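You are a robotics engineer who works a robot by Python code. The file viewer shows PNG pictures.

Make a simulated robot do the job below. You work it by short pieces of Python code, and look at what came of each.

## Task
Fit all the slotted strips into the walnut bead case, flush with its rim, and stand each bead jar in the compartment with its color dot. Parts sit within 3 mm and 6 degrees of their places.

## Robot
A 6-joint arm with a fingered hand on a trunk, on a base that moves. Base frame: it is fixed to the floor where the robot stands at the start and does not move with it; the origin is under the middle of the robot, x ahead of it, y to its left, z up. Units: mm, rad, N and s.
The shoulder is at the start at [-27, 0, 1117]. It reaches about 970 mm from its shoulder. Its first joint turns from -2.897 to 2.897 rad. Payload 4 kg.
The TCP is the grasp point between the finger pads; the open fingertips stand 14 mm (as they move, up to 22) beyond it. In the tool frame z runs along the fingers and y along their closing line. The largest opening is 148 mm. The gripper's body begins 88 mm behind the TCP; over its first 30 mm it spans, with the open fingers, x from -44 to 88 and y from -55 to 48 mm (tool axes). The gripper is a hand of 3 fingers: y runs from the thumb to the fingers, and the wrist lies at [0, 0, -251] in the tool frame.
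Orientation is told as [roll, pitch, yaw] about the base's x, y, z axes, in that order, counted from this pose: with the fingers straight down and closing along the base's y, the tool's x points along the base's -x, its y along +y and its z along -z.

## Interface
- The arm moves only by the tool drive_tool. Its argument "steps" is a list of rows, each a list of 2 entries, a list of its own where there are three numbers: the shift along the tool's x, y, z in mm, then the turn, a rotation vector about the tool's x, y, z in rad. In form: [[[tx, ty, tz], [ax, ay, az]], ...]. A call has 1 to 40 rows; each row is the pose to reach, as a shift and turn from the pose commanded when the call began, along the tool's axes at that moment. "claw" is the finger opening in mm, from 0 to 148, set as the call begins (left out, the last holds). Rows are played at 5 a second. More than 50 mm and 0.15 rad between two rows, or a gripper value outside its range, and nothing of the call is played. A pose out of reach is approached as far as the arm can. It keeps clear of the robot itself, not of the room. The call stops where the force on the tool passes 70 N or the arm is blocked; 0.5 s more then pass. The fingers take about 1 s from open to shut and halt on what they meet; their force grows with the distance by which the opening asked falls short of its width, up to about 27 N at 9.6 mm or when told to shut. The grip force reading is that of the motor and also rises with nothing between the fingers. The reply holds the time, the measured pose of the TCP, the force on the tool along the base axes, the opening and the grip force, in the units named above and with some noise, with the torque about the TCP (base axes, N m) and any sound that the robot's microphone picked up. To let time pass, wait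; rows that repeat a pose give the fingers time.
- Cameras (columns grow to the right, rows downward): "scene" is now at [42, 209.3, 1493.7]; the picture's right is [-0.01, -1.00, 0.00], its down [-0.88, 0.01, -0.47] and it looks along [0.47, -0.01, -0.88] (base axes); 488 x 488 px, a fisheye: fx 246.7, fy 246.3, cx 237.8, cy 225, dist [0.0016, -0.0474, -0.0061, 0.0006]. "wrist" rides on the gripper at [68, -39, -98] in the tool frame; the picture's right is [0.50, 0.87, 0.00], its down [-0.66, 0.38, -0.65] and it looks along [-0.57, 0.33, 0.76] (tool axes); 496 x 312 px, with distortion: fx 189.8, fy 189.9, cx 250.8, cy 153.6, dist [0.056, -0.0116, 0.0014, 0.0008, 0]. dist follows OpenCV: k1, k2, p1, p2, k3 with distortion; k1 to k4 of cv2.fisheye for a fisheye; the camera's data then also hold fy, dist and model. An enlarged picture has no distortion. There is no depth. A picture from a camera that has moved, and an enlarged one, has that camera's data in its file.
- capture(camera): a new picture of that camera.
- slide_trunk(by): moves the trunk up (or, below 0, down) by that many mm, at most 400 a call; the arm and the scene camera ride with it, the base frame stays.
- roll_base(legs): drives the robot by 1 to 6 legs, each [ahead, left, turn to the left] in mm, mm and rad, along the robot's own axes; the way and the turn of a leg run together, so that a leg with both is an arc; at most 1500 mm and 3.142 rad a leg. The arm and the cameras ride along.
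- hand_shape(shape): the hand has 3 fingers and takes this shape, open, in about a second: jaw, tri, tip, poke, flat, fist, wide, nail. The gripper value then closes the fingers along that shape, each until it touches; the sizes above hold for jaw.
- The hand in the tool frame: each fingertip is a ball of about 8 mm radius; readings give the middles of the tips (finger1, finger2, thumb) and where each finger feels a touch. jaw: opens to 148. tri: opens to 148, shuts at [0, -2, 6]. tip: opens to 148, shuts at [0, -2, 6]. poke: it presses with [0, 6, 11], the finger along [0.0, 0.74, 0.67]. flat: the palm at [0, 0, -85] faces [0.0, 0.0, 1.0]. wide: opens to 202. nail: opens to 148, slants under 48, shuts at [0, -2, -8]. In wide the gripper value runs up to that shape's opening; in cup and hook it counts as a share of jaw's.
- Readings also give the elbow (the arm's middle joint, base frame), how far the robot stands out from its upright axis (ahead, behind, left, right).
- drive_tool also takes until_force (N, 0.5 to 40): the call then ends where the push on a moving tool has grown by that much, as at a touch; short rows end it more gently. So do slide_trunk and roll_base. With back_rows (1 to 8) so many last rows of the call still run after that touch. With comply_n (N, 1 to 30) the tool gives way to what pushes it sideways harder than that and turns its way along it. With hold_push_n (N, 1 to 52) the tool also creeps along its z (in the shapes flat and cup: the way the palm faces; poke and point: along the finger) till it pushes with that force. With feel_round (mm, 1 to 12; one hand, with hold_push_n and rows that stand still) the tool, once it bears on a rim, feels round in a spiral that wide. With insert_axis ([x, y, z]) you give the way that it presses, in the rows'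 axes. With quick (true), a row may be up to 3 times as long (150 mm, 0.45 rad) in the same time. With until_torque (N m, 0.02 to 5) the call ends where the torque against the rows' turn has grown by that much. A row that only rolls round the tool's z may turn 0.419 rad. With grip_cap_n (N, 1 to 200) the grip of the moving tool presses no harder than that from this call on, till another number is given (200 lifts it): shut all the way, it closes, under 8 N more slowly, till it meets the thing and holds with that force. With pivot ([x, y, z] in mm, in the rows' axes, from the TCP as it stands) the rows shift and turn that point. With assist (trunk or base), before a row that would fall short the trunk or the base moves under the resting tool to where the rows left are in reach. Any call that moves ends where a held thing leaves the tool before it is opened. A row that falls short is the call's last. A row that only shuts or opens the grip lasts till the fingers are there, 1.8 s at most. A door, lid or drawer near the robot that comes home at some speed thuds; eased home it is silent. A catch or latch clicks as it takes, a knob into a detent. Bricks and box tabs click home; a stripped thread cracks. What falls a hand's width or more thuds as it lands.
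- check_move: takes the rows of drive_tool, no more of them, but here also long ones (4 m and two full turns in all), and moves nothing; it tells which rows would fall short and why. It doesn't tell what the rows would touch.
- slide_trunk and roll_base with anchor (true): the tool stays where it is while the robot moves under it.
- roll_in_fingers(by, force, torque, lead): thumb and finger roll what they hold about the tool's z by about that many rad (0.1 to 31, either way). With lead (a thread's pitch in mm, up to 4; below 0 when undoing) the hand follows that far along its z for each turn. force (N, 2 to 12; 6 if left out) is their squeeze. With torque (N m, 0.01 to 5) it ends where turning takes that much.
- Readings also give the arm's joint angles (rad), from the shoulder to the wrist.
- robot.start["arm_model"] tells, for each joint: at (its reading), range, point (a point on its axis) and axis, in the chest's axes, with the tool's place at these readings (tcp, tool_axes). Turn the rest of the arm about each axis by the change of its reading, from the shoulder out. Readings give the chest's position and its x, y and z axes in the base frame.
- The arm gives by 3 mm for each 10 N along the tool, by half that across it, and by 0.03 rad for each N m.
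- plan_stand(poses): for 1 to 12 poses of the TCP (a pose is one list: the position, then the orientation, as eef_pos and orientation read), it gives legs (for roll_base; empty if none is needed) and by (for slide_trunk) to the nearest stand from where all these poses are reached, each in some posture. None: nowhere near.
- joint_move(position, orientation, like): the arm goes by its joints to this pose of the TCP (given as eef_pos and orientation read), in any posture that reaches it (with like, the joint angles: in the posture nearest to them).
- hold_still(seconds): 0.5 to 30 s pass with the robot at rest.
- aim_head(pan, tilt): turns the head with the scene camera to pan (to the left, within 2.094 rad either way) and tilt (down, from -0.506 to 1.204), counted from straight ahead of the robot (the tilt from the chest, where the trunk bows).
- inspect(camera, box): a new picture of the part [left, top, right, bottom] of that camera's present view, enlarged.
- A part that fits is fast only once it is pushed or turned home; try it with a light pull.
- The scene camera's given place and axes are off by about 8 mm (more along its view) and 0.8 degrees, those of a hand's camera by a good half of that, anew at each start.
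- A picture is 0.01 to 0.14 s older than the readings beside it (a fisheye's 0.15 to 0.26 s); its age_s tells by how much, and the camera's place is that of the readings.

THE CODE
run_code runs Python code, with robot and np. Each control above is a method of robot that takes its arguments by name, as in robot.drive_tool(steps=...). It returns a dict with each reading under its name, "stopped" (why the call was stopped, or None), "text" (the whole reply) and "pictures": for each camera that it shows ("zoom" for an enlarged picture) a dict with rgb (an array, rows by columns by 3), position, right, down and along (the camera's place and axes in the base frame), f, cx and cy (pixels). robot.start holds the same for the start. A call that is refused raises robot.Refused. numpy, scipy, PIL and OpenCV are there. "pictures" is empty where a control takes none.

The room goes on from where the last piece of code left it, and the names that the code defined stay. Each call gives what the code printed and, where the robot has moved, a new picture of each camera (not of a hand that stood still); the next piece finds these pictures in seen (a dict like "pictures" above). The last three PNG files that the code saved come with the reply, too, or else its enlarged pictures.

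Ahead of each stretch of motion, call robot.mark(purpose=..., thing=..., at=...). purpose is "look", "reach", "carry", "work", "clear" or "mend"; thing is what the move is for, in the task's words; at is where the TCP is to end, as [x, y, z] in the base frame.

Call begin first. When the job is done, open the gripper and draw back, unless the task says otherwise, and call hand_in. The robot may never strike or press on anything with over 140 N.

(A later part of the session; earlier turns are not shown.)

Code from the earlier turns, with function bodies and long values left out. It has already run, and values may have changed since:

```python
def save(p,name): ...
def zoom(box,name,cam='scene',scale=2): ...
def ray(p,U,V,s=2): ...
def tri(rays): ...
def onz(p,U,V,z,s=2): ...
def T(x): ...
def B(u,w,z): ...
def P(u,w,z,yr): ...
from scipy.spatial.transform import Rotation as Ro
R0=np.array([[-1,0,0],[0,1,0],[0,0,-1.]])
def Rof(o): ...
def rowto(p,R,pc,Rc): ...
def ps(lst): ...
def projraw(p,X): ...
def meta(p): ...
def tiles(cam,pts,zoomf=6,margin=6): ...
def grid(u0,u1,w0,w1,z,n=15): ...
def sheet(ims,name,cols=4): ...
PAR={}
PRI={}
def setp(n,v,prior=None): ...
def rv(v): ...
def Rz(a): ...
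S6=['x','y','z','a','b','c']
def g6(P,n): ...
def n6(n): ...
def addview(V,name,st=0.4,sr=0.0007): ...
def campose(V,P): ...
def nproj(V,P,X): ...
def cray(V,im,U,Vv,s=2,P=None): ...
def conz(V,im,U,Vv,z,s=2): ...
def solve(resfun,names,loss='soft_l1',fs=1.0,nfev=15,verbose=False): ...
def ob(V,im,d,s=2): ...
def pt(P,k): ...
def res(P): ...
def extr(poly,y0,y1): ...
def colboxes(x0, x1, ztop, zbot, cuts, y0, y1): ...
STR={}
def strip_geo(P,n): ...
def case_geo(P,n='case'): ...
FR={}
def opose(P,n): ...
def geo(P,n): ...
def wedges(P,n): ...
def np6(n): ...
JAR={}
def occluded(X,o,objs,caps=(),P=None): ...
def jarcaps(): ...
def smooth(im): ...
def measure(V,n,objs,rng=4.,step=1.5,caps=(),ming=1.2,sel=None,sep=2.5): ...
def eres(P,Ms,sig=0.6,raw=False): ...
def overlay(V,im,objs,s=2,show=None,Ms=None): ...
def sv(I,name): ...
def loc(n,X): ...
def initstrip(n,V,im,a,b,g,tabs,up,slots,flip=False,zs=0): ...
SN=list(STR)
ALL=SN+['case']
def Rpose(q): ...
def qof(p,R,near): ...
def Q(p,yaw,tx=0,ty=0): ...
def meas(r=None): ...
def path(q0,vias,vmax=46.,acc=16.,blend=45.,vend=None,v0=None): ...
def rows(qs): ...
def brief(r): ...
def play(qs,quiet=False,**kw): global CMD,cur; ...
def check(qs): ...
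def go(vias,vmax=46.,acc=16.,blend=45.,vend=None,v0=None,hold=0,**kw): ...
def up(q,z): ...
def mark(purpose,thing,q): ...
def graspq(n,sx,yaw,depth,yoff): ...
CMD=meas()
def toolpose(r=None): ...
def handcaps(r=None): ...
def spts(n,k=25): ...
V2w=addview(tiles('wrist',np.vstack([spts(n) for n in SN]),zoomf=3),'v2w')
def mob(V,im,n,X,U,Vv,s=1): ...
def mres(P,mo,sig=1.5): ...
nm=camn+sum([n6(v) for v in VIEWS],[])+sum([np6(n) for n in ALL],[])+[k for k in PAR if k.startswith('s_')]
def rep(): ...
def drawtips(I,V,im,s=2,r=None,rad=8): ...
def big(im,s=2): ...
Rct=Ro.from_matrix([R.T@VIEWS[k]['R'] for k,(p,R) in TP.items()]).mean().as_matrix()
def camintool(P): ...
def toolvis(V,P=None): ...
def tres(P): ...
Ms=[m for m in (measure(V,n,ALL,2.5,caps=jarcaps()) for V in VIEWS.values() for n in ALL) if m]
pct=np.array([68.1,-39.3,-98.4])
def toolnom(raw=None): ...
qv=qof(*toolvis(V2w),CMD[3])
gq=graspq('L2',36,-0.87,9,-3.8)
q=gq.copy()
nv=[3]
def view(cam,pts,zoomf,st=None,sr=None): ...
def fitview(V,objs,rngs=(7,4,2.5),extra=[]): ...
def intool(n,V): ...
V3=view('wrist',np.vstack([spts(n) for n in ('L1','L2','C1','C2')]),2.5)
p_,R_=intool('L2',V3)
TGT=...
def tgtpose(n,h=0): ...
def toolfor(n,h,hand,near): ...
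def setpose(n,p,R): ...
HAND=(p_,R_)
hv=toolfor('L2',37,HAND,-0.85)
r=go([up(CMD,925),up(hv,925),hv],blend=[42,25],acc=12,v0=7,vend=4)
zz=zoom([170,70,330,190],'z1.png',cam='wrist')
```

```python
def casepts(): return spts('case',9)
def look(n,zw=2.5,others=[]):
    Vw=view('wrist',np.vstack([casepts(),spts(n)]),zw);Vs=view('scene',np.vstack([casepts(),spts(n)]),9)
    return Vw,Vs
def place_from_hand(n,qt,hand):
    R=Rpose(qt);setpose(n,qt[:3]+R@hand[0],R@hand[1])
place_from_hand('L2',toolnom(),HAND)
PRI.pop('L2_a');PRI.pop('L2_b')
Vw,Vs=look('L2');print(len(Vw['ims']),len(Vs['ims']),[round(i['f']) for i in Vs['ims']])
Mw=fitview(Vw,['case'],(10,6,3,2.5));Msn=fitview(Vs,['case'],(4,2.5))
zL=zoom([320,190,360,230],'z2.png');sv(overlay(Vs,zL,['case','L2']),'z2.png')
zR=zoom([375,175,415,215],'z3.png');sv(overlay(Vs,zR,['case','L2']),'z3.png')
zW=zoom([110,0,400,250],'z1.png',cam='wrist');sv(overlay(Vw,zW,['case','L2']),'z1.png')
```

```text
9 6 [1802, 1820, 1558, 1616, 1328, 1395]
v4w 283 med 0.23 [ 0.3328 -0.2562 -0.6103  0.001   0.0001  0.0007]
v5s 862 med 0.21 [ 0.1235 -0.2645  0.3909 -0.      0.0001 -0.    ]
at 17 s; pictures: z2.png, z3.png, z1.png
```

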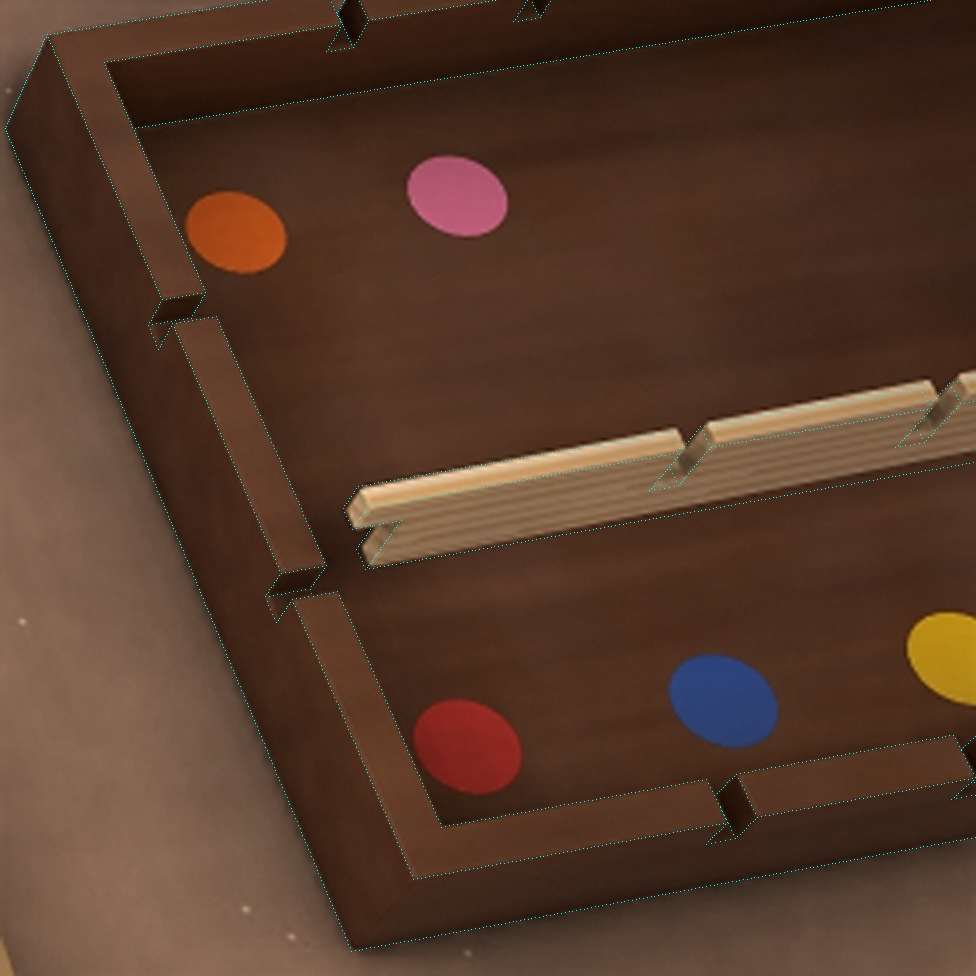

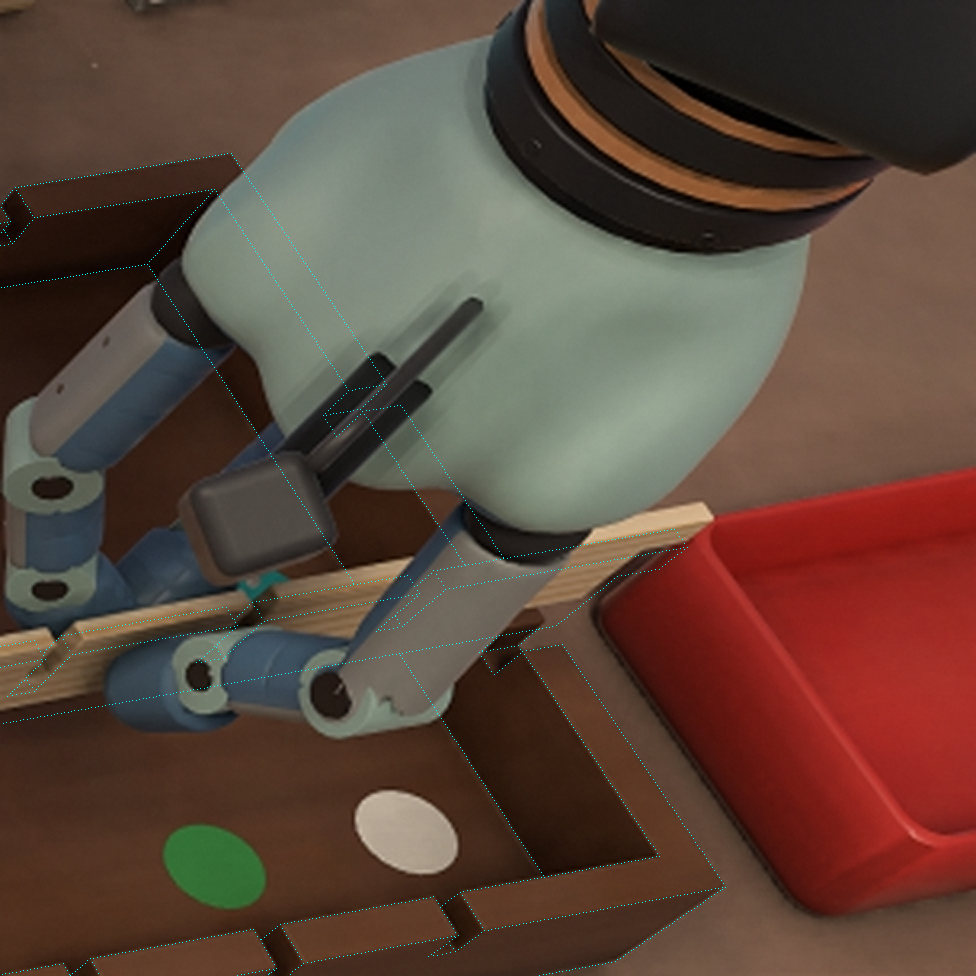

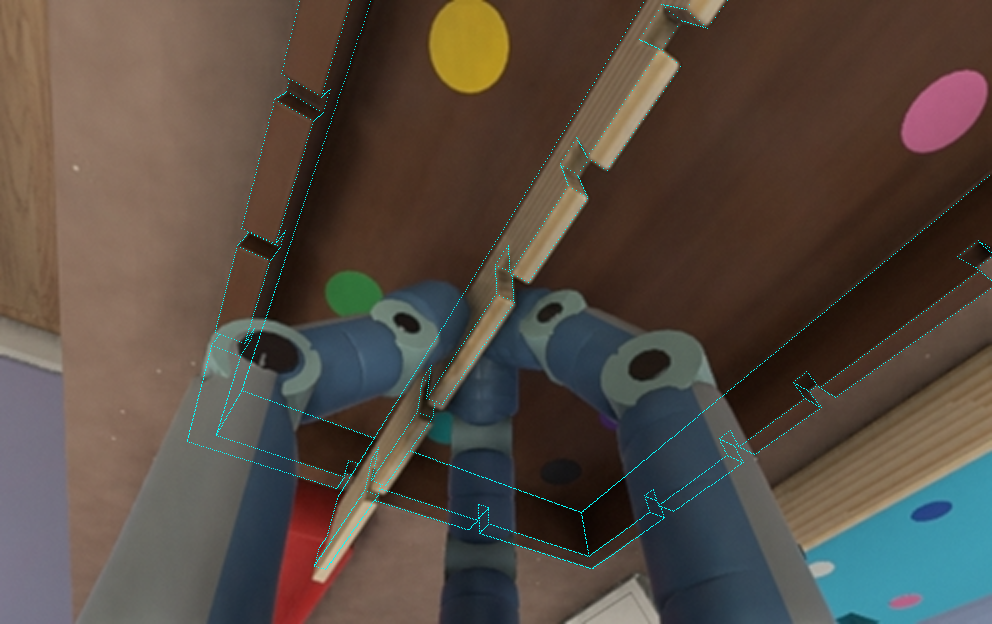

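```python
def fitheld(n,Vs_,rngs=(6,4,2.5,2.5),Mc=None):
    for rng in rngs:
        M=[m for m in (measure(V,n,ALL,rng) for V in Vs_) if m]
        sd=solve(lambda P:eres(P,M,1.0),np6(n),loss='cauchy',nfev=10)
    print(n,[(m['V']['name'],len(m['t']),round(float(np.median(abs(eres(PAR,[m],raw=True)))),2)) for m in M],'sd',np.array(list(sd.values())))
    return M
def rel(n,ref=None):
    pt_,Rt=tgtpose(n);p,R=opose(PAR,n);L=PAR[STR[n]['g']+'_L']/2
    print(n,'in its seat frame: centre',np.round(Rt.T@(p-pt_),2),'rot',np.round(Ro.from_matrix(Rt.T@R).as_rotvec(),4))
    for x in (-L,L): print('   end',round(x),'top',np.round(Rt.T@(p+R@[x,0,0]-pt_)-[x,0,0],2),'bottom',np.round(Rt.T@(p+R@[x,0,-27.3]-pt_)-[x,0,-27.3],2))
Vs['ims']+=[zL,zR];Vw['ims']+=[zW]
mo=[mob(Vs,zL,'L2',[-159.6,0,0],365,499,2),mob(Vs,zR,'L2',[159.6,0,0],705,511,2),mob(Vw,zW,'L2',[159.6,0,0],319,580,2),mob(Vw,zW,'L2',[17.1,-2.4,0],497,297,2),mob(Vs,zL,'L2',[-149.6,-2.4,-27.3],370,567,2)]
solve(lambda P:mres(P,mo),np6('L2'),loss=None);print(mres(PAR,mo,1).round(1));rel('L2')
Mh=fitheld('L2',[Vw,Vs]);rel('L2');print(intool('L2',Vw))
sv(overlay(Vs,zL,['case','L2']),'z2.png');sv(overlay(Vs,zR,['case','L2']),'z3.png');sv(overlay(Vw,zz,['case','L2']),'z1.png')
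```

```text
[ 0.2  0.4 -1.7  1.6 -1.   2.8 -0.1  2.3 -0.8  0.3]
L2 in its seat frame: centre [ 0.6  -1.76 41.41] rot [ 0.0413 -0.0208  0.0103]
   end -160 top [ 0.64 -3.33 38.06] bottom [ 1.21 -2.2  38.09]
   end 160 top [ 0.56 -0.19 44.77] bottom [ 1.12  0.94 44.8 ]
L2 [('v4w', 193, 0.98), ('v5s', 296, 0.3)] sd [0.0562 0.0307 0.0986 0.0004 0.0023 0.001 ]
L2 in its seat frame: centre [ 0.63 -1.64 41.97] rot [ 0.0323 -0.0265  0.0081]
   end -160 top [ 0.69 -2.87 37.72] bottom [ 1.41 -1.99 37.75]
   end 160 top [ 0.57 -0.41 46.22] bottom [ 1.29  0.48 46.24]
(array([37.3459, -4.2971, -7.9206]), array([[-0.9995,  0.0062,  0.0295],
       [ 0.0053,  0.9996, -0.0289],
       [-0.0297, -0.0287, -0.9991]]))
at 17 s; pictures: z2.png, z3.png, z1.png
```

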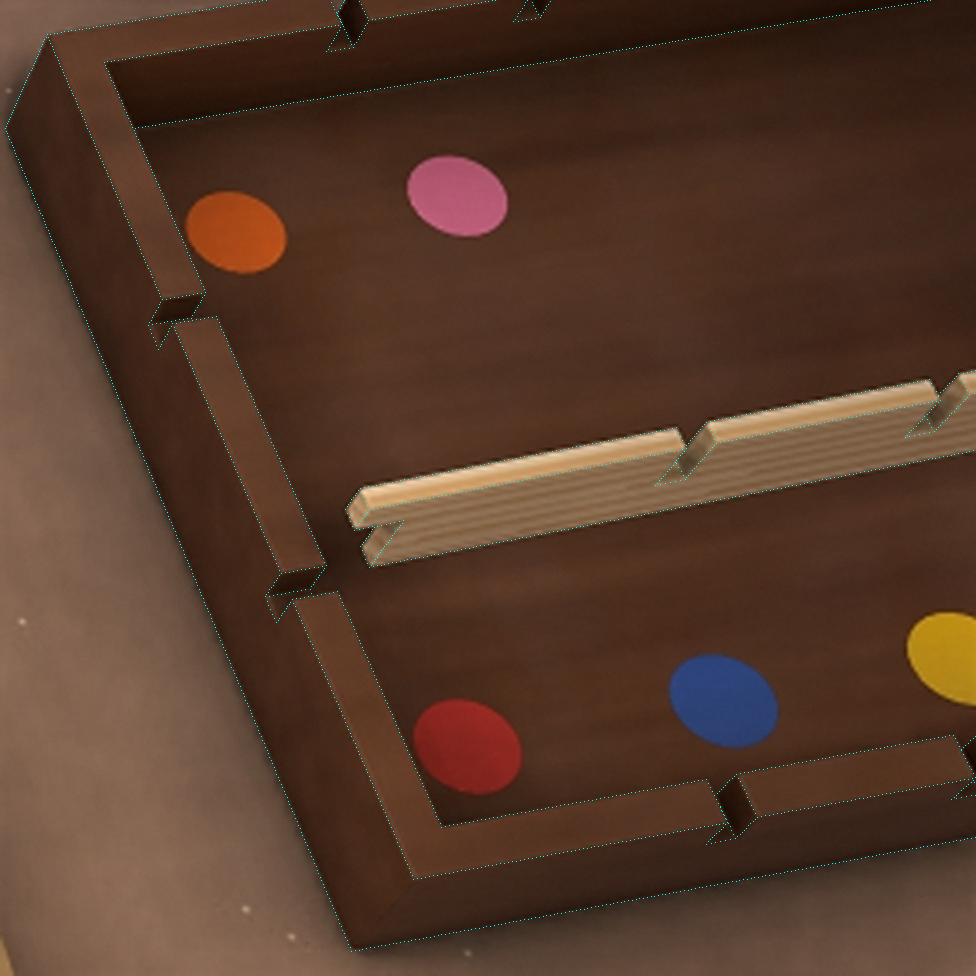

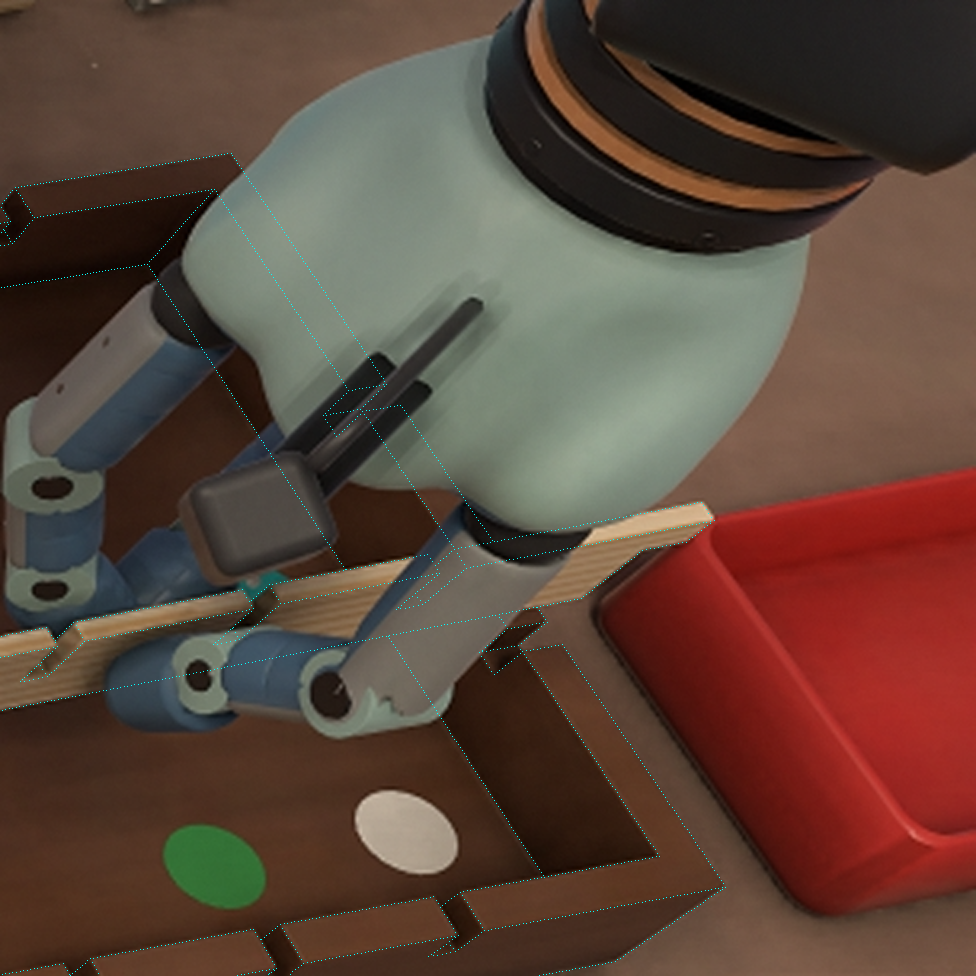

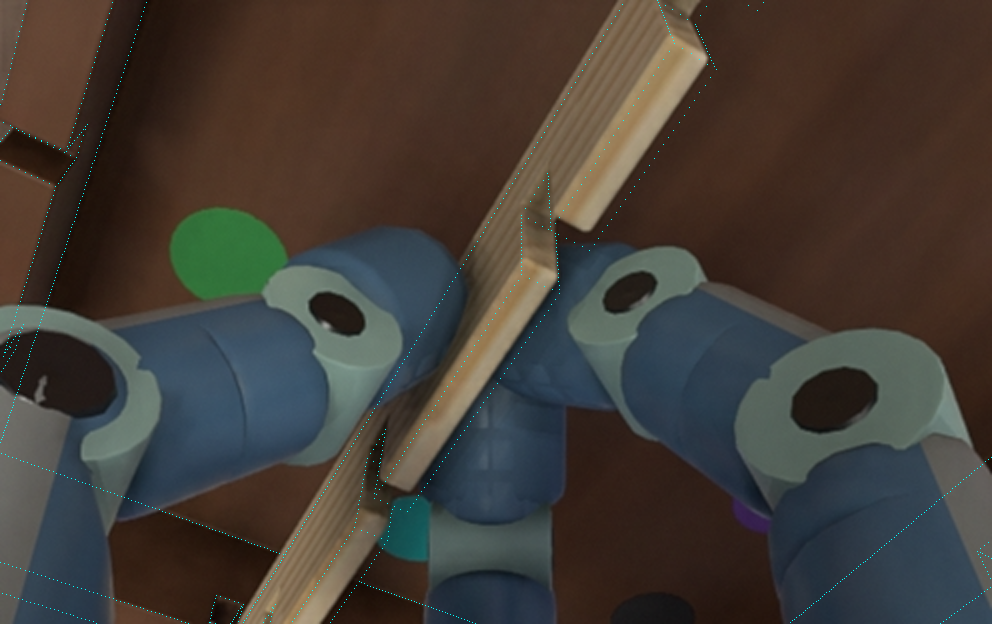

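```python
s=open('lib2.py').read()
s=s.replace("sel=None,sep=2.5):","sel=None,sep=2.5,silonly=False):")
s=s.replace("    # distance to the nearest other","""    sg=np.zeros(len(ei))
    if n!='case':
        zc_=nproj(V,PAR,X)[1]
        def hit(qq):
            d=np.c_[qq,np.ones(len(qq))]@R.T;p_,R_=opose(PAR,n);x=(o-p_)@R_;d=d@R_;d[abs(d)<1e-9]=1e-9;h=np.zeros(len(qq),bool)
            for lo,hi in geo(PAR,n)[1]:
                t0=(lo-x)/d;t1=(hi-x)/d;h|=np.maximum(t0,t1).min(1)>np.minimum(t0,t1).max(1)
            return h
        dl=(0.35/zc_)[:,None];sg=hit(q+nq*dl).astype(float)-hit(q-nq*dl)
        if silonly:
            k=sg!=0;ei,ts,X,D,q,tq,nq,tl,sg=[a[k] for a in (ei,ts,X,D,q,tq,nq,tl,sg)]
            if len(ei)==0: return None
    # distance to the nearest other""")
s=s.replace("    near=np.where(par,ac,9).min(1)\n","    if silonly: par&=((sg[:,None]*nq)@(sg[:,None]*nq).T)>0\n    near=np.where(par,ac,9).min(1)\n")
s=s.replace("        lim=np.minimum(rng","        lum=(S[:,2:]-S[:,:-2]).sum(2)*sg[I,None];g=np.where(lum<0,0,g)\n        lim=np.minimum(rng")
s=s.replace("    return dict(V=V,n=n,","    wt=wt*np.where((sg==0)&(n!='case'),0.6,1)\n    return dict(V=V,n=n,")
open('lib2.py','w').write(s)
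_keep=(STR,FR,JAR);exec(s);STR,FR,JAR=_keep
def fitheld(n,Vs_,rngs=(14,9,5),fine=(2.5,2),caps=()):
    for i,rng in enumerate(list(rngs)+list(fine)):
        M=[m for m in (measure(V,n,ALL,rng,silonly=i<len(rngs),ming=4 if i<len(rngs) else 1.5,caps=caps) for V in Vs_) if m]
        sd=solve(lambda P:eres(P,M,max(0.8,rng/3)),np6(n),loss='cauchy',nfev=10)
    print(n,[(m['V']['name'],len(m['t']),round(float(np.median(abs(eres(PAR,[m],raw=True)))),2)) for m in M],'sd',np.array(list(sd.values())))
    return M
place_from_hand('L2',toolnom(),HAND)
Mh=fitheld('L2',[Vw,Vs]);rel('L2');print(intool('L2',Vw))
sv(overlay(Vs,zL,['case','L2']),'z2.png');sv(overlay(Vw,zW,['case','L2'],Ms=Mh),'z3.png');sv(overlay(Vw,zz,['case','L2']),'z1.png')
```

```text
L2 [('v4w', 206, 0.92), ('v5s', 286, 0.83)] sd [0.0515 0.0313 0.1138 0.0004 0.0027 0.0012]
L2 in its seat frame: centre [ 1.08 -1.51 40.34] rot [ 0.027  -0.0116  0.0081]
   end -160 top [ 1.1  -2.78 38.47] bottom [ 1.41 -2.05 38.49]
   end 160 top [ 1.07 -0.24 42.2 ] bottom [ 1.38  0.49 42.21]
(array([36.8848, -4.1776, -6.288 ]), array([[-0.9999,  0.0058,  0.0146],
       [ 0.0055,  0.9997, -0.0235],
       [-0.0147, -0.0234, -0.9996]]))
at 17 s; pictures: z2.png, z3.png, z1.png
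```

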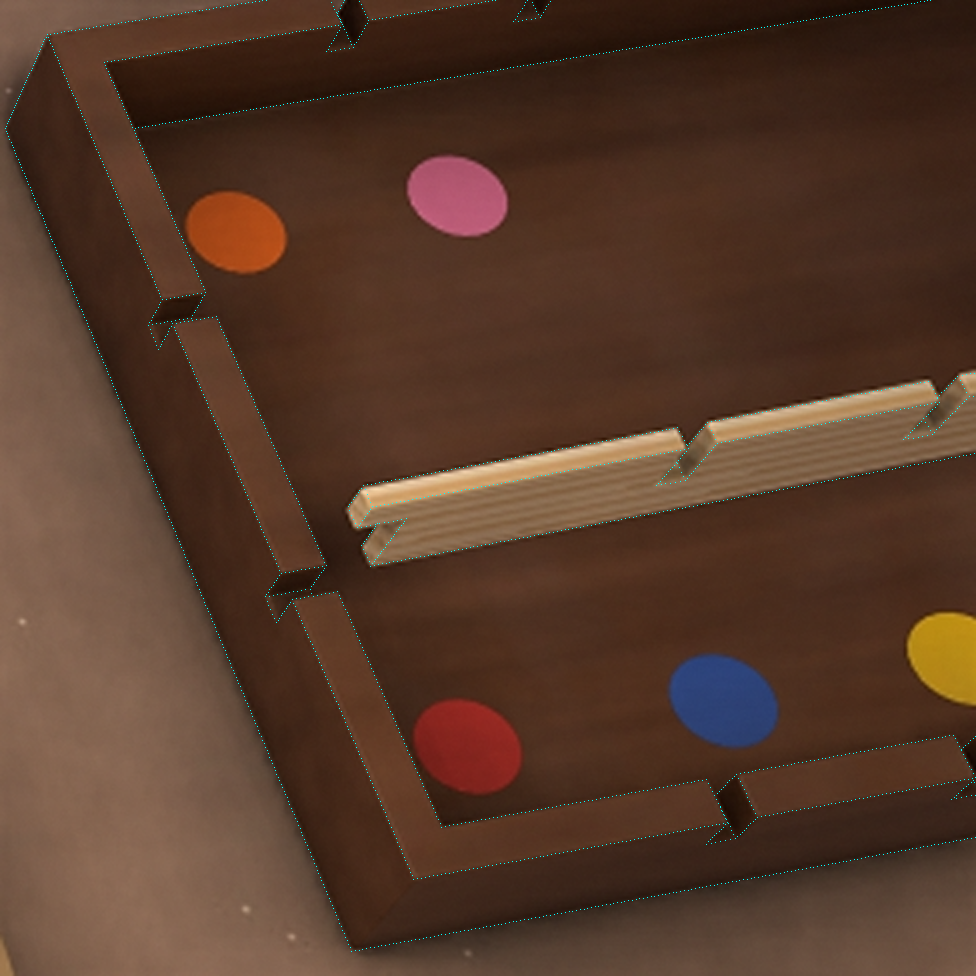

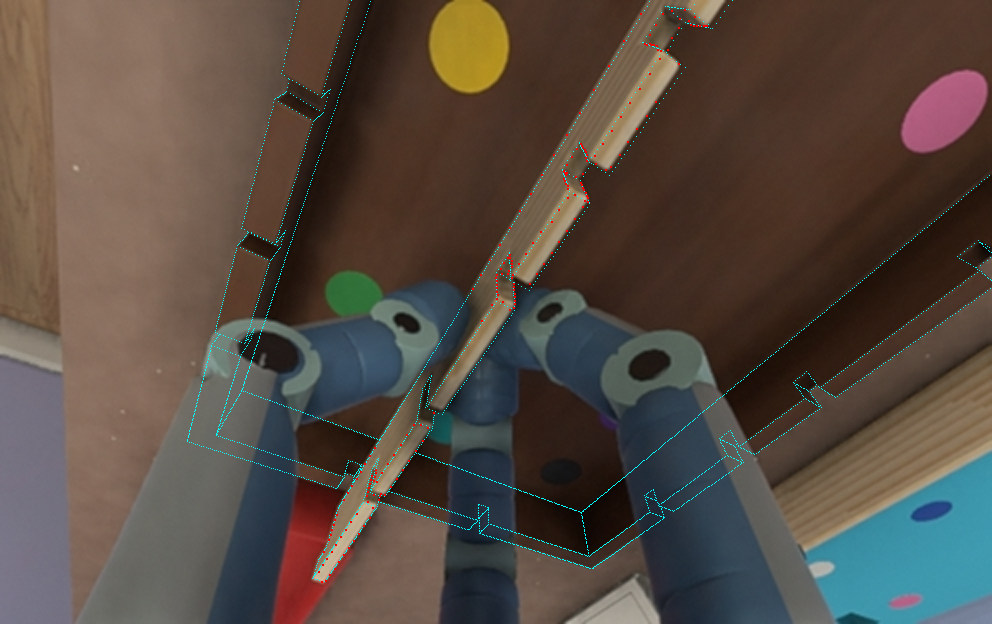

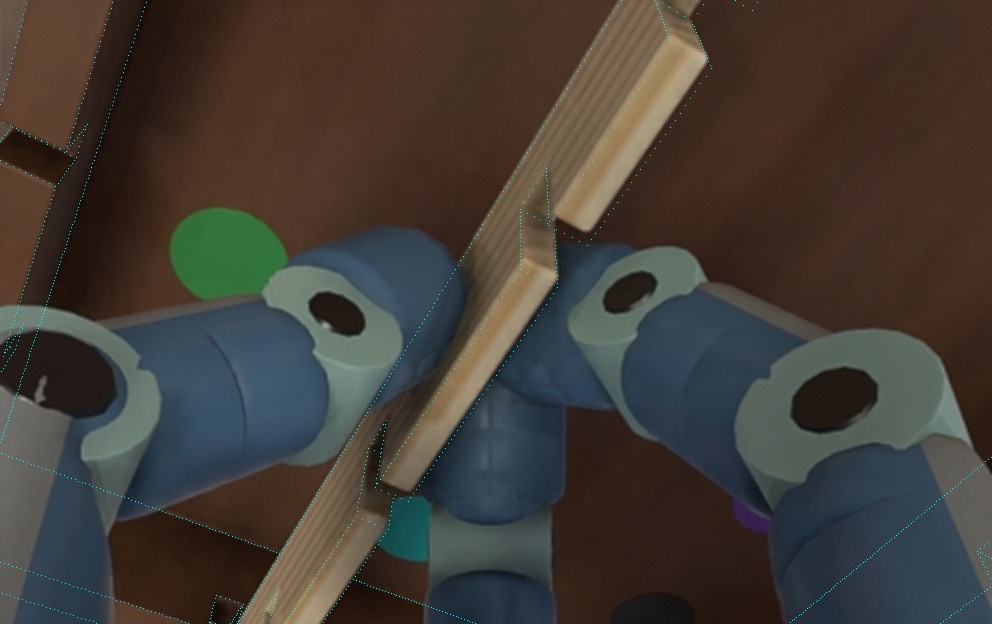

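```python
print(Vw['raw']['age_s'],Vs['raw']['age_s'],[i['age_s'] for i in Vs['ims']],zz['age_s'],zz['position'],Vw['raw']['position'])
place_from_hand('L2',toolnom(),HAND)
Mh=fitheld('L2',[Vw]);rel('L2');print(intool('L2',Vw))
sv(overlay(Vw,zz,['case','L2'],Ms=Mh),'z1.png');sv(overlay(Vs,zL,['case','L2']),'z2.png');sv(overlay(Vs,zR,['case','L2']),'z3.png')
place_from_hand('L2',toolnom(),HAND)
Mh=fitheld('L2',[Vs]);rel('L2')
print(toolnom())
```

```text
0.022 0.236 [0.236, 0.236, 0.236, 0.236, 0.236, 0.236, 0.236, 0.236] 0.022 [625.4 -28.3 985.4] [625.4 -28.3 985.4]
L2 [('v4w', 217, 0.26)] sd [0.0407 0.045  0.1456 0.0006 0.0021 0.0017]
L2 in its seat frame: centre [ 1.   -1.27 37.74] rot [ 0.0314 -0.03    0.0062]
   end -160 top [ 1.07 -2.19 32.95] bottom [ 1.89 -1.33 32.97]
   end 160 top [ 0.92 -0.35 42.54] bottom [ 1.74  0.51 42.57]
(array([36.9616, -3.9426, -3.6943]), array([[-0.9994,  0.0043,  0.033 ],
       [ 0.0034,  0.9996, -0.028 ],
       [-0.0331, -0.0278, -0.9991]]))
L2 [('v5s', 295, 0.22)] sd [1.0685 0.3011 1.1636 0.0012 0.0029 0.0026]
L2 in its seat frame: centre [ 2.75 -0.31 39.44] rot [ 0.0342 -0.0319  0.0062]
   end -160 top [ 2.83 -1.21 34.32] bottom [ 3.7  -0.27 34.35]
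   end 160 top [ 2.66  0.6  44.55] bottom [ 3.53  1.53 44.58]
[700.1772 -52.6273 887.0069  -0.8429   0.0037  -0.0013]
at 17 s; pictures: z1.png, z2.png, z3.png
```

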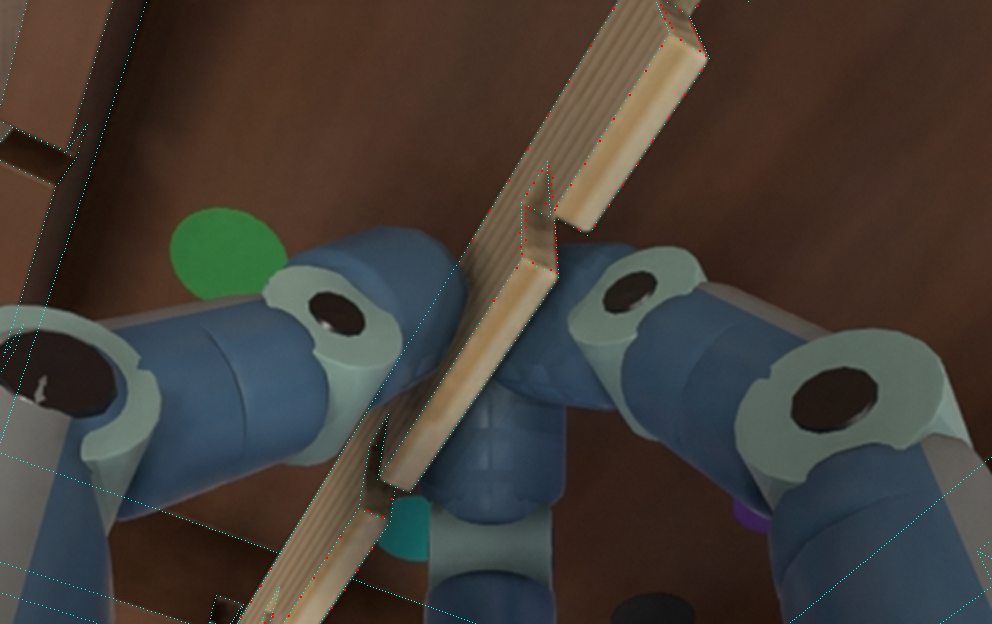

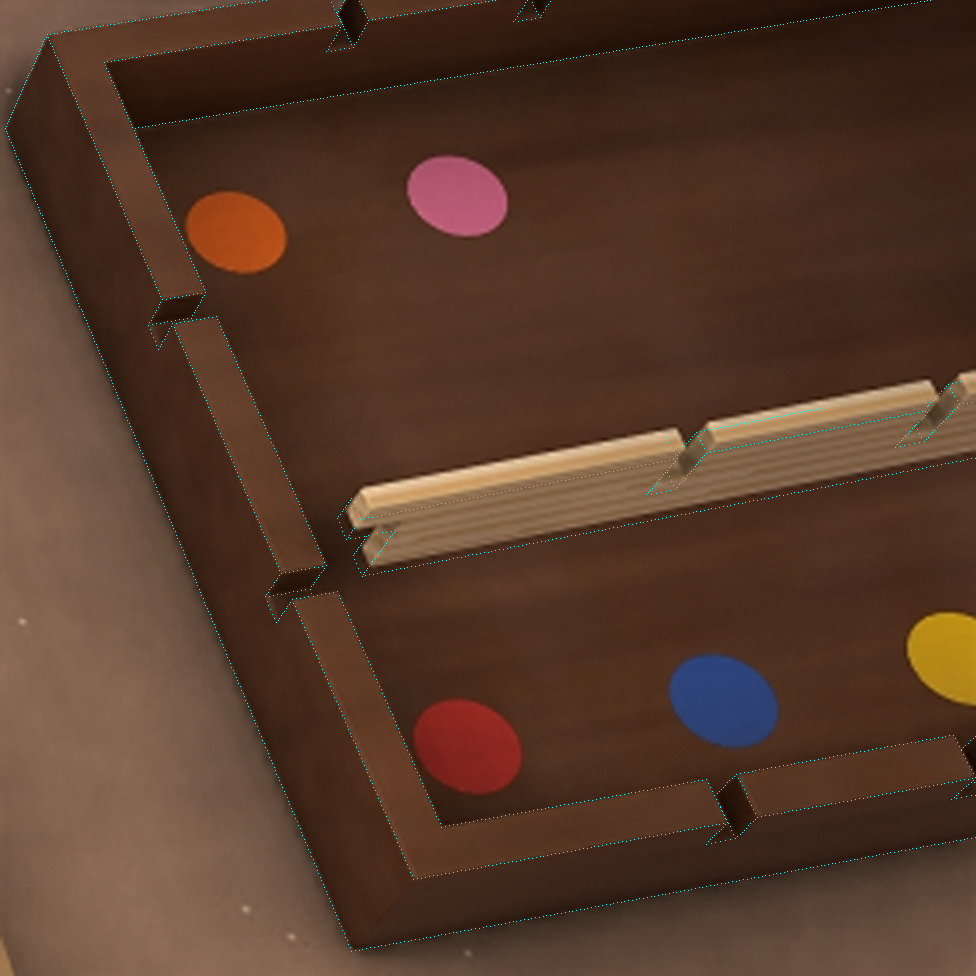

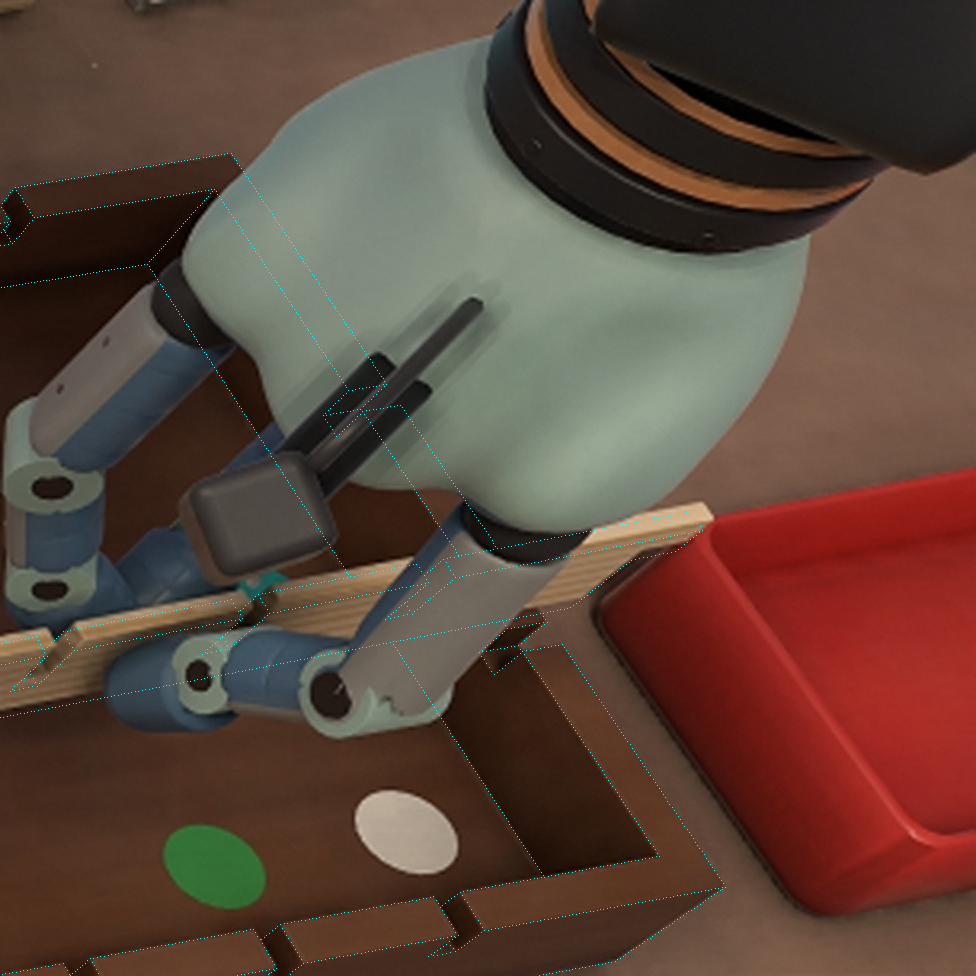

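```python
place_from_hand('L2',toolnom(),HAND);Mh=fitheld('L2',[Vw]);HAND=intool('L2',Vw)
print('V3 vis',qof(*toolvis(V3),-0.87))
def corr(n,V,h):
    qv=qof(*toolvis(V),CMD[3]);qt=toolfor(n,h,HAND,CMD[3]);print('vis-cmd',np.round((qv-CMD)[:3],2),np.round((qv-CMD)[3:],4))
    return qt+(CMD-qv)
def remeasure(n,objs=['case'],zf=2.5,rngs=(8,5)):
    global HAND
    qn=toolnom();place_from_hand(n,qn,HAND)
    V=view('wrist',np.vstack([casepts(),spts(n)]),zf)
    if 'lastV' in globals():
        for k in S6: PAR[V['name']+k]=0.
    for rng in (8,5,2.5,2.5):
        M=[m for m in (measure(V,o,ALL,rng,caps=jarcaps()) for o in objs) if m]
        solve(lambda P:eres(P,M,max(1,rng/3)),n6(V['name']),loss='cauchy',nfev=8)
    print(V['name'],sum(len(m['t']) for m in M),'med',round(float(np.median(abs(eres(PAR,M,raw=True)))),2),np.array([PAR[k] for k in n6(V['name'])]))
    place_from_hand(n,qof(*toolvis(V),CMD[3]),HAND)
    Mh=fitheld(n,[V],rngs=rngs);h2=intool(n,V)
    print('in hand',np.round(h2[0],2),'change',np.round(h2[0]-HAND[0],2),np.round(Ro.from_matrix(HAND[1].T@h2[1]).as_rotvec(),4))
    HAND=h2;rel(n);V['M']=M+Mh
    return V
q=corr('L2',Vw,29.5);print(q-CMD)
r=go([q],vmax=5,acc=4)
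Vw=remeasure('L2')
zW=zoom([110,0,400,250],'z1.png',cam='wrist');sv(overlay(Vw,zW,['case','L2']),'z1.png')
```

```text
L2 [('v4w', 217, 0.26)] sd [0.0407 0.045  0.1456 0.0006 0.0021 0.0017]
V3 vis [546.6277 471.9857 847.8075  -0.8811   0.0018   0.0034]
vis-cmd [-0.82 -1.13  0.33] [ 0.0023  0.0045 -0.0006]
[-0.059   1.4241 -9.4724 -0.0063  0.0018  0.0433]
t: 17.8 | eef_pos: [700.6, -51.0, 878.5] | orientation: [-0.03, 0.026, -0.853] | force: [0.5, -0.5, 0.6] | wrist_torque: [0.03, -0.03, 0.04] | grip_width: 3.5 | gripper_force: 18.4 | fingertips: [[5.2, 4.1, 4.9], [-4.9, 3.7, 5.3], [0.4, -10.7, 5.9]] | touch: [-, -, [0.3, -6.2, 6.2]] | joint angles: [0.545, 0.658, 0.0, 1.618, 0.103, 0.785, -0.777] | joints allow a turn about the tool's z of: [3.665, -2.094]
   meas-cmd [ 0.21 -1.47  1.08] [-0.0007 -0.0019 -0.0036]
v6w 283 med 0.24 [ 0.2893  0.1224 -0.3965 -0.0003 -0.0006  0.0005]
L2 [('v6w', 224, 0.24)] sd [0.0361 0.0434 0.1457 0.0005 0.0021 0.0015]
in hand [36.97 -3.99 -3.77] change [ 0.01 -0.04 -0.07] [ 0.001  -0.0002  0.0011]
L2 in its seat frame: centre [ 0.42  0.56 29.55] rot [ 0.0004 -0.0079 -0.0023]
   end -160 top [ 0.43  0.92 28.29] bottom [ 0.64  0.93 28.29]
   end 160 top [ 0.42  0.2  30.82] bottom [ 0.63  0.21 30.82]
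at 18 s; pictures: scene, wrist, z1.png
```

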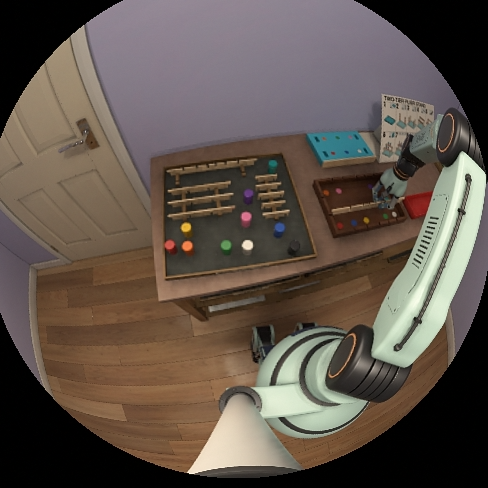

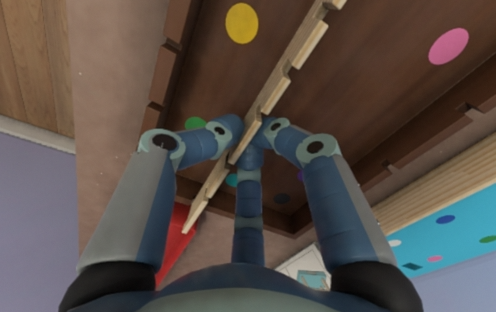

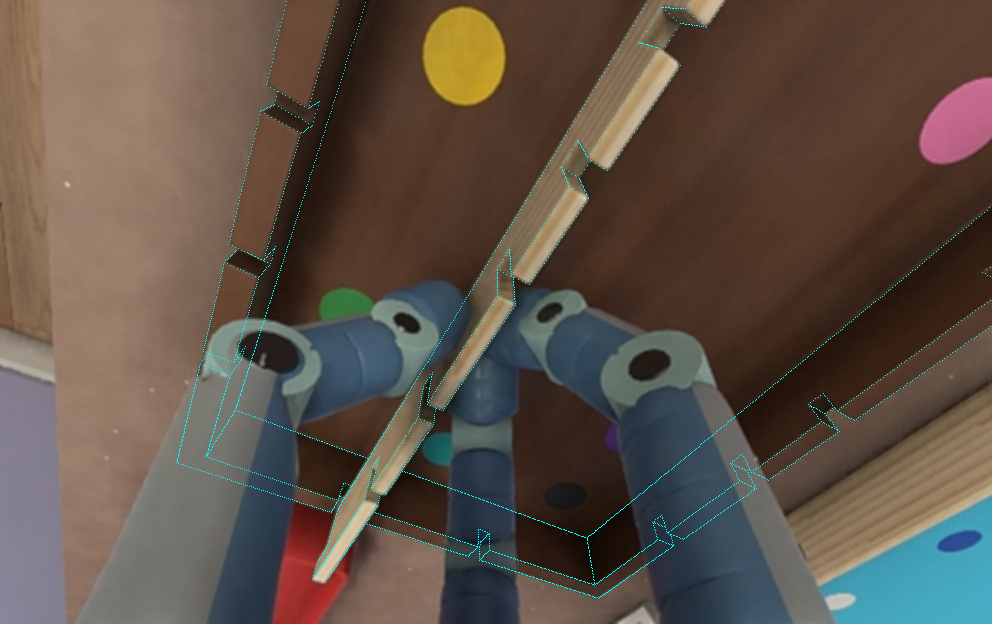

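```python
q=corr('L2',Vw,11.5);q1=corr('L2',Vw,28.8);print(q-CMD)
qs=np.vstack([q1,path(q1,[q],vmax=5,acc=2,v0=2,vend=2)])
r=play(qs,until_force=3)
Vw=remeasure('L2')
zL=zoom([325,198,350,223],'z2.png');zR=zoom([385,183,410,208],'z3.png')
```

```text
vis-cmd [-0.14 -1.18  0.6 ] [-0.0012 -0.0015 -0.0053]
vis-cmd [-0.14 -1.18  0.6 ] [-0.0012 -0.0015 -0.0053]
[ -0.6677   0.0358 -18.3477   0.0024   0.0055   0.0056]
t: 19.6 | eef_pos: [698.0, -50.0, 859.7] | orientation: [-0.027, 0.034, -0.851] | force: [0.3, -0.5, -0.8] | wrist_torque: [0.0, -0.02, 0.01] | grip_width: 3.5 | gripper_force: 18.0 | fingertips: [[5.2, 4.1, 4.9], [-4.9, 3.7, 5.3], [0.4, -10.7, 5.9]] | touch: [-, -, [-0.1, -6.6, 5.8]] | joint angles: [0.546, 0.691, 0.0, 1.62, 0.117, 0.756, -0.791] | joints allow a turn about the tool's z of: [3.665, -2.094]
   meas-cmd [-1.72 -0.51  0.63] [-0.001   0.0005 -0.0062]
v7w 271 med 0.32 [ 0.4202 -0.3639 -0.0318  0.0008 -0.0002  0.0017]
L2 [('v7w', 227, 0.23)] sd [0.0348 0.0426 0.1386 0.0005 0.002  0.0015]
in hand [36.94 -3.99 -3.81] change [-0.04 -0.01 -0.05] [-0.0012  0.0008  0.0001]
L2 in its seat frame: centre [-0.56 -0.25 11.4 ] rot [ 0.0009  0.0019 -0.0022]
   end -160 top [-0.55  0.11 11.71] bottom [-0.61  0.13 11.71]
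   end 160 top [-0.56 -0.61 11.1 ] bottom [-0.61 -0.58 11.1 ]
at 20 s; pictures: scene, wrist, z2.png, z3.png
```

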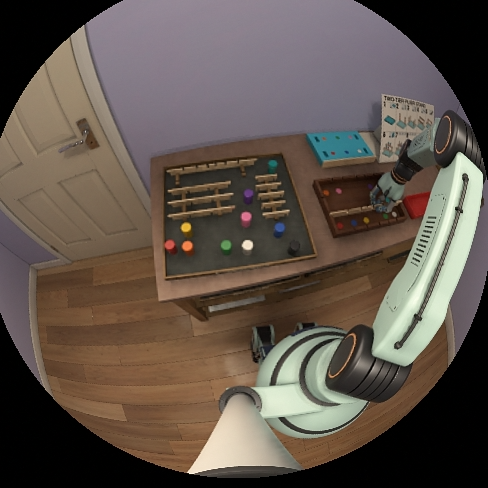

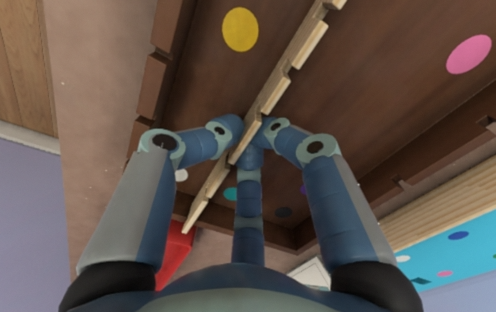

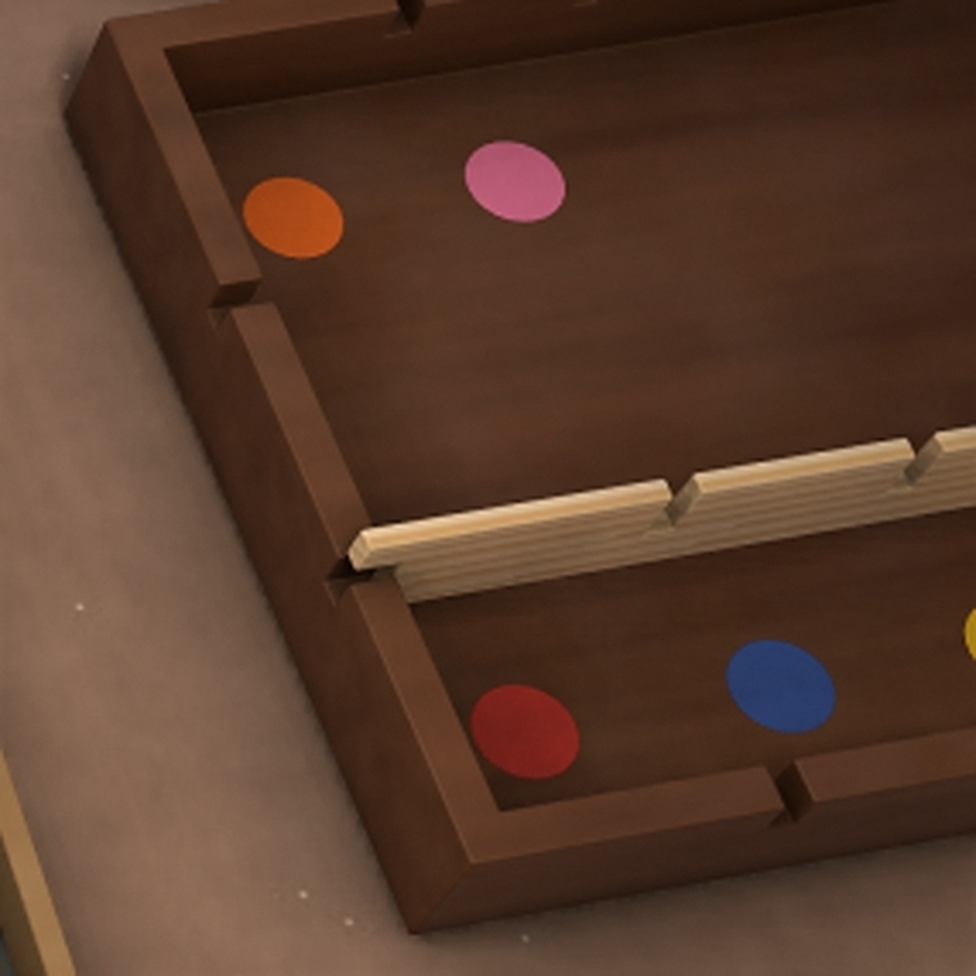

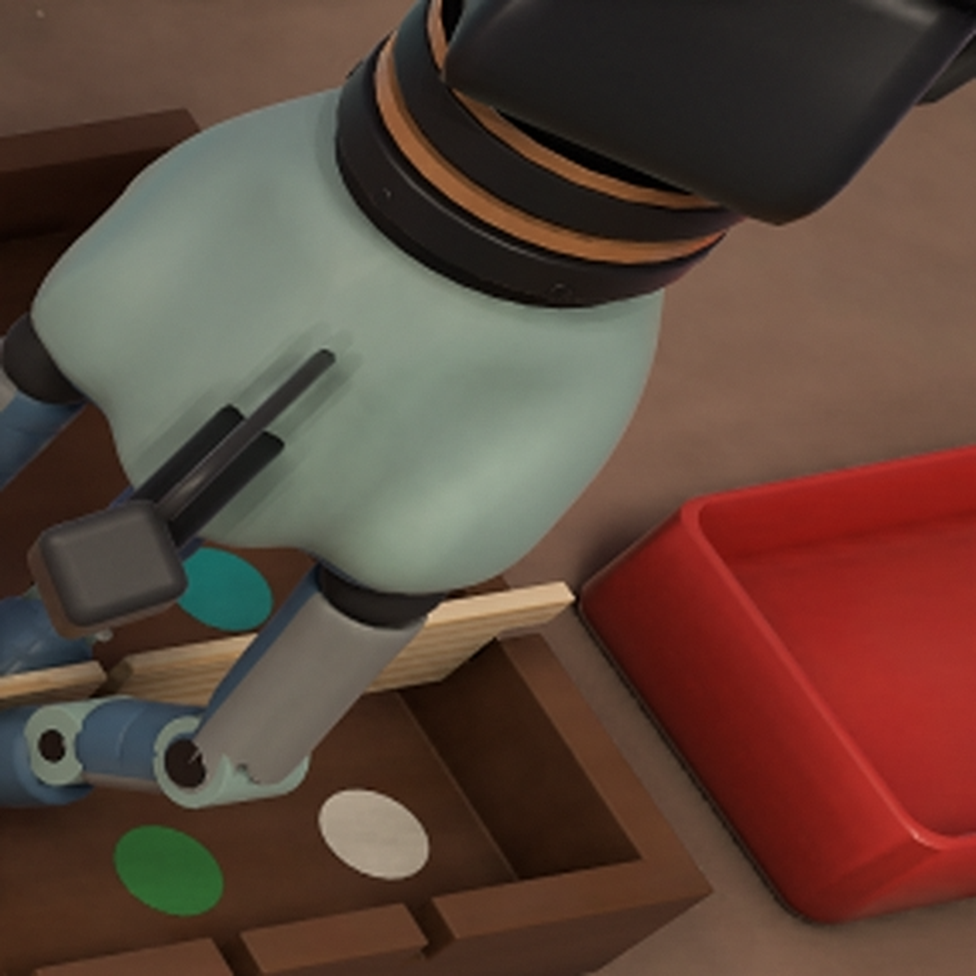

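```python
q=corr('L2',Vw,-0.8);q1=corr('L2',Vw,10.3);print(q-CMD)
qs=np.vstack([q1,path(q1,[q],vmax=3,acc=1,v0=1.5,vend=1.5)])
r=play(qs,until_force=4)
Vw=remeasure('L2')
zL=zoom([325,198,350,223],'z2.png');zR=zoom([385,183,410,208],'z3.png')
```

```text
vis-cmd [-0.77 -0.94  0.42] [-0.0034  0.0008 -0.0061]
vis-cmd [-0.77 -0.94  0.42] [-0.0034  0.0008 -0.0061]
[  0.6156  -0.2    -12.1365   0.0022  -0.0021  -0.0006]
t: 21.3 | eef_pos: [700.5, -50.5, 849.7] | orientation: [-0.027, 0.034, -0.851] | force: [-0.1, -0.1, 1.0] | wrist_torque: [-0.03, 0.0, 0.0] | grip_width: 3.9 | gripper_force: 18.6 | fingertips: [[5.2, 4.1, 4.9], [-4.9, 3.7, 5.3], [0.4, -10.7, 5.9]] | touch: [-, -, [0.0, -6.1, 6.5]] | joint angles: [0.545, 0.714, 0.0, 1.614, 0.119, 0.738, -0.792] | joints allow a turn about the tool's z of: [3.665, -2.094]
   meas-cmd [ 0.17 -0.81  2.76] [-0.0032  0.0026 -0.0056]
v8w 252 med 0.35 [ 0.3041  0.3577 -0.8192  0.0011 -0.0009  0.002 ]
L2 [('v8w', 220, 0.2)] sd [0.0348 0.0434 0.1446 0.0005 0.002  0.0015]
in hand [36.96 -4.14 -4.04] change [ 0.02 -0.14 -0.23] [-0.0022  0.0017  0.0026]
L2 in its seat frame: centre [0.42 0.11 0.6 ] rot [-0.0013  0.0037  0.0005]
   end -160 top [0.42 0.03 1.19] bottom [ 0.32 -0.    1.19]
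   end 160 top [0.42 0.19 0.02] bottom [0.32 0.15 0.02]
at 21 s; pictures: scene, wrist, z2.png, z3.png
```

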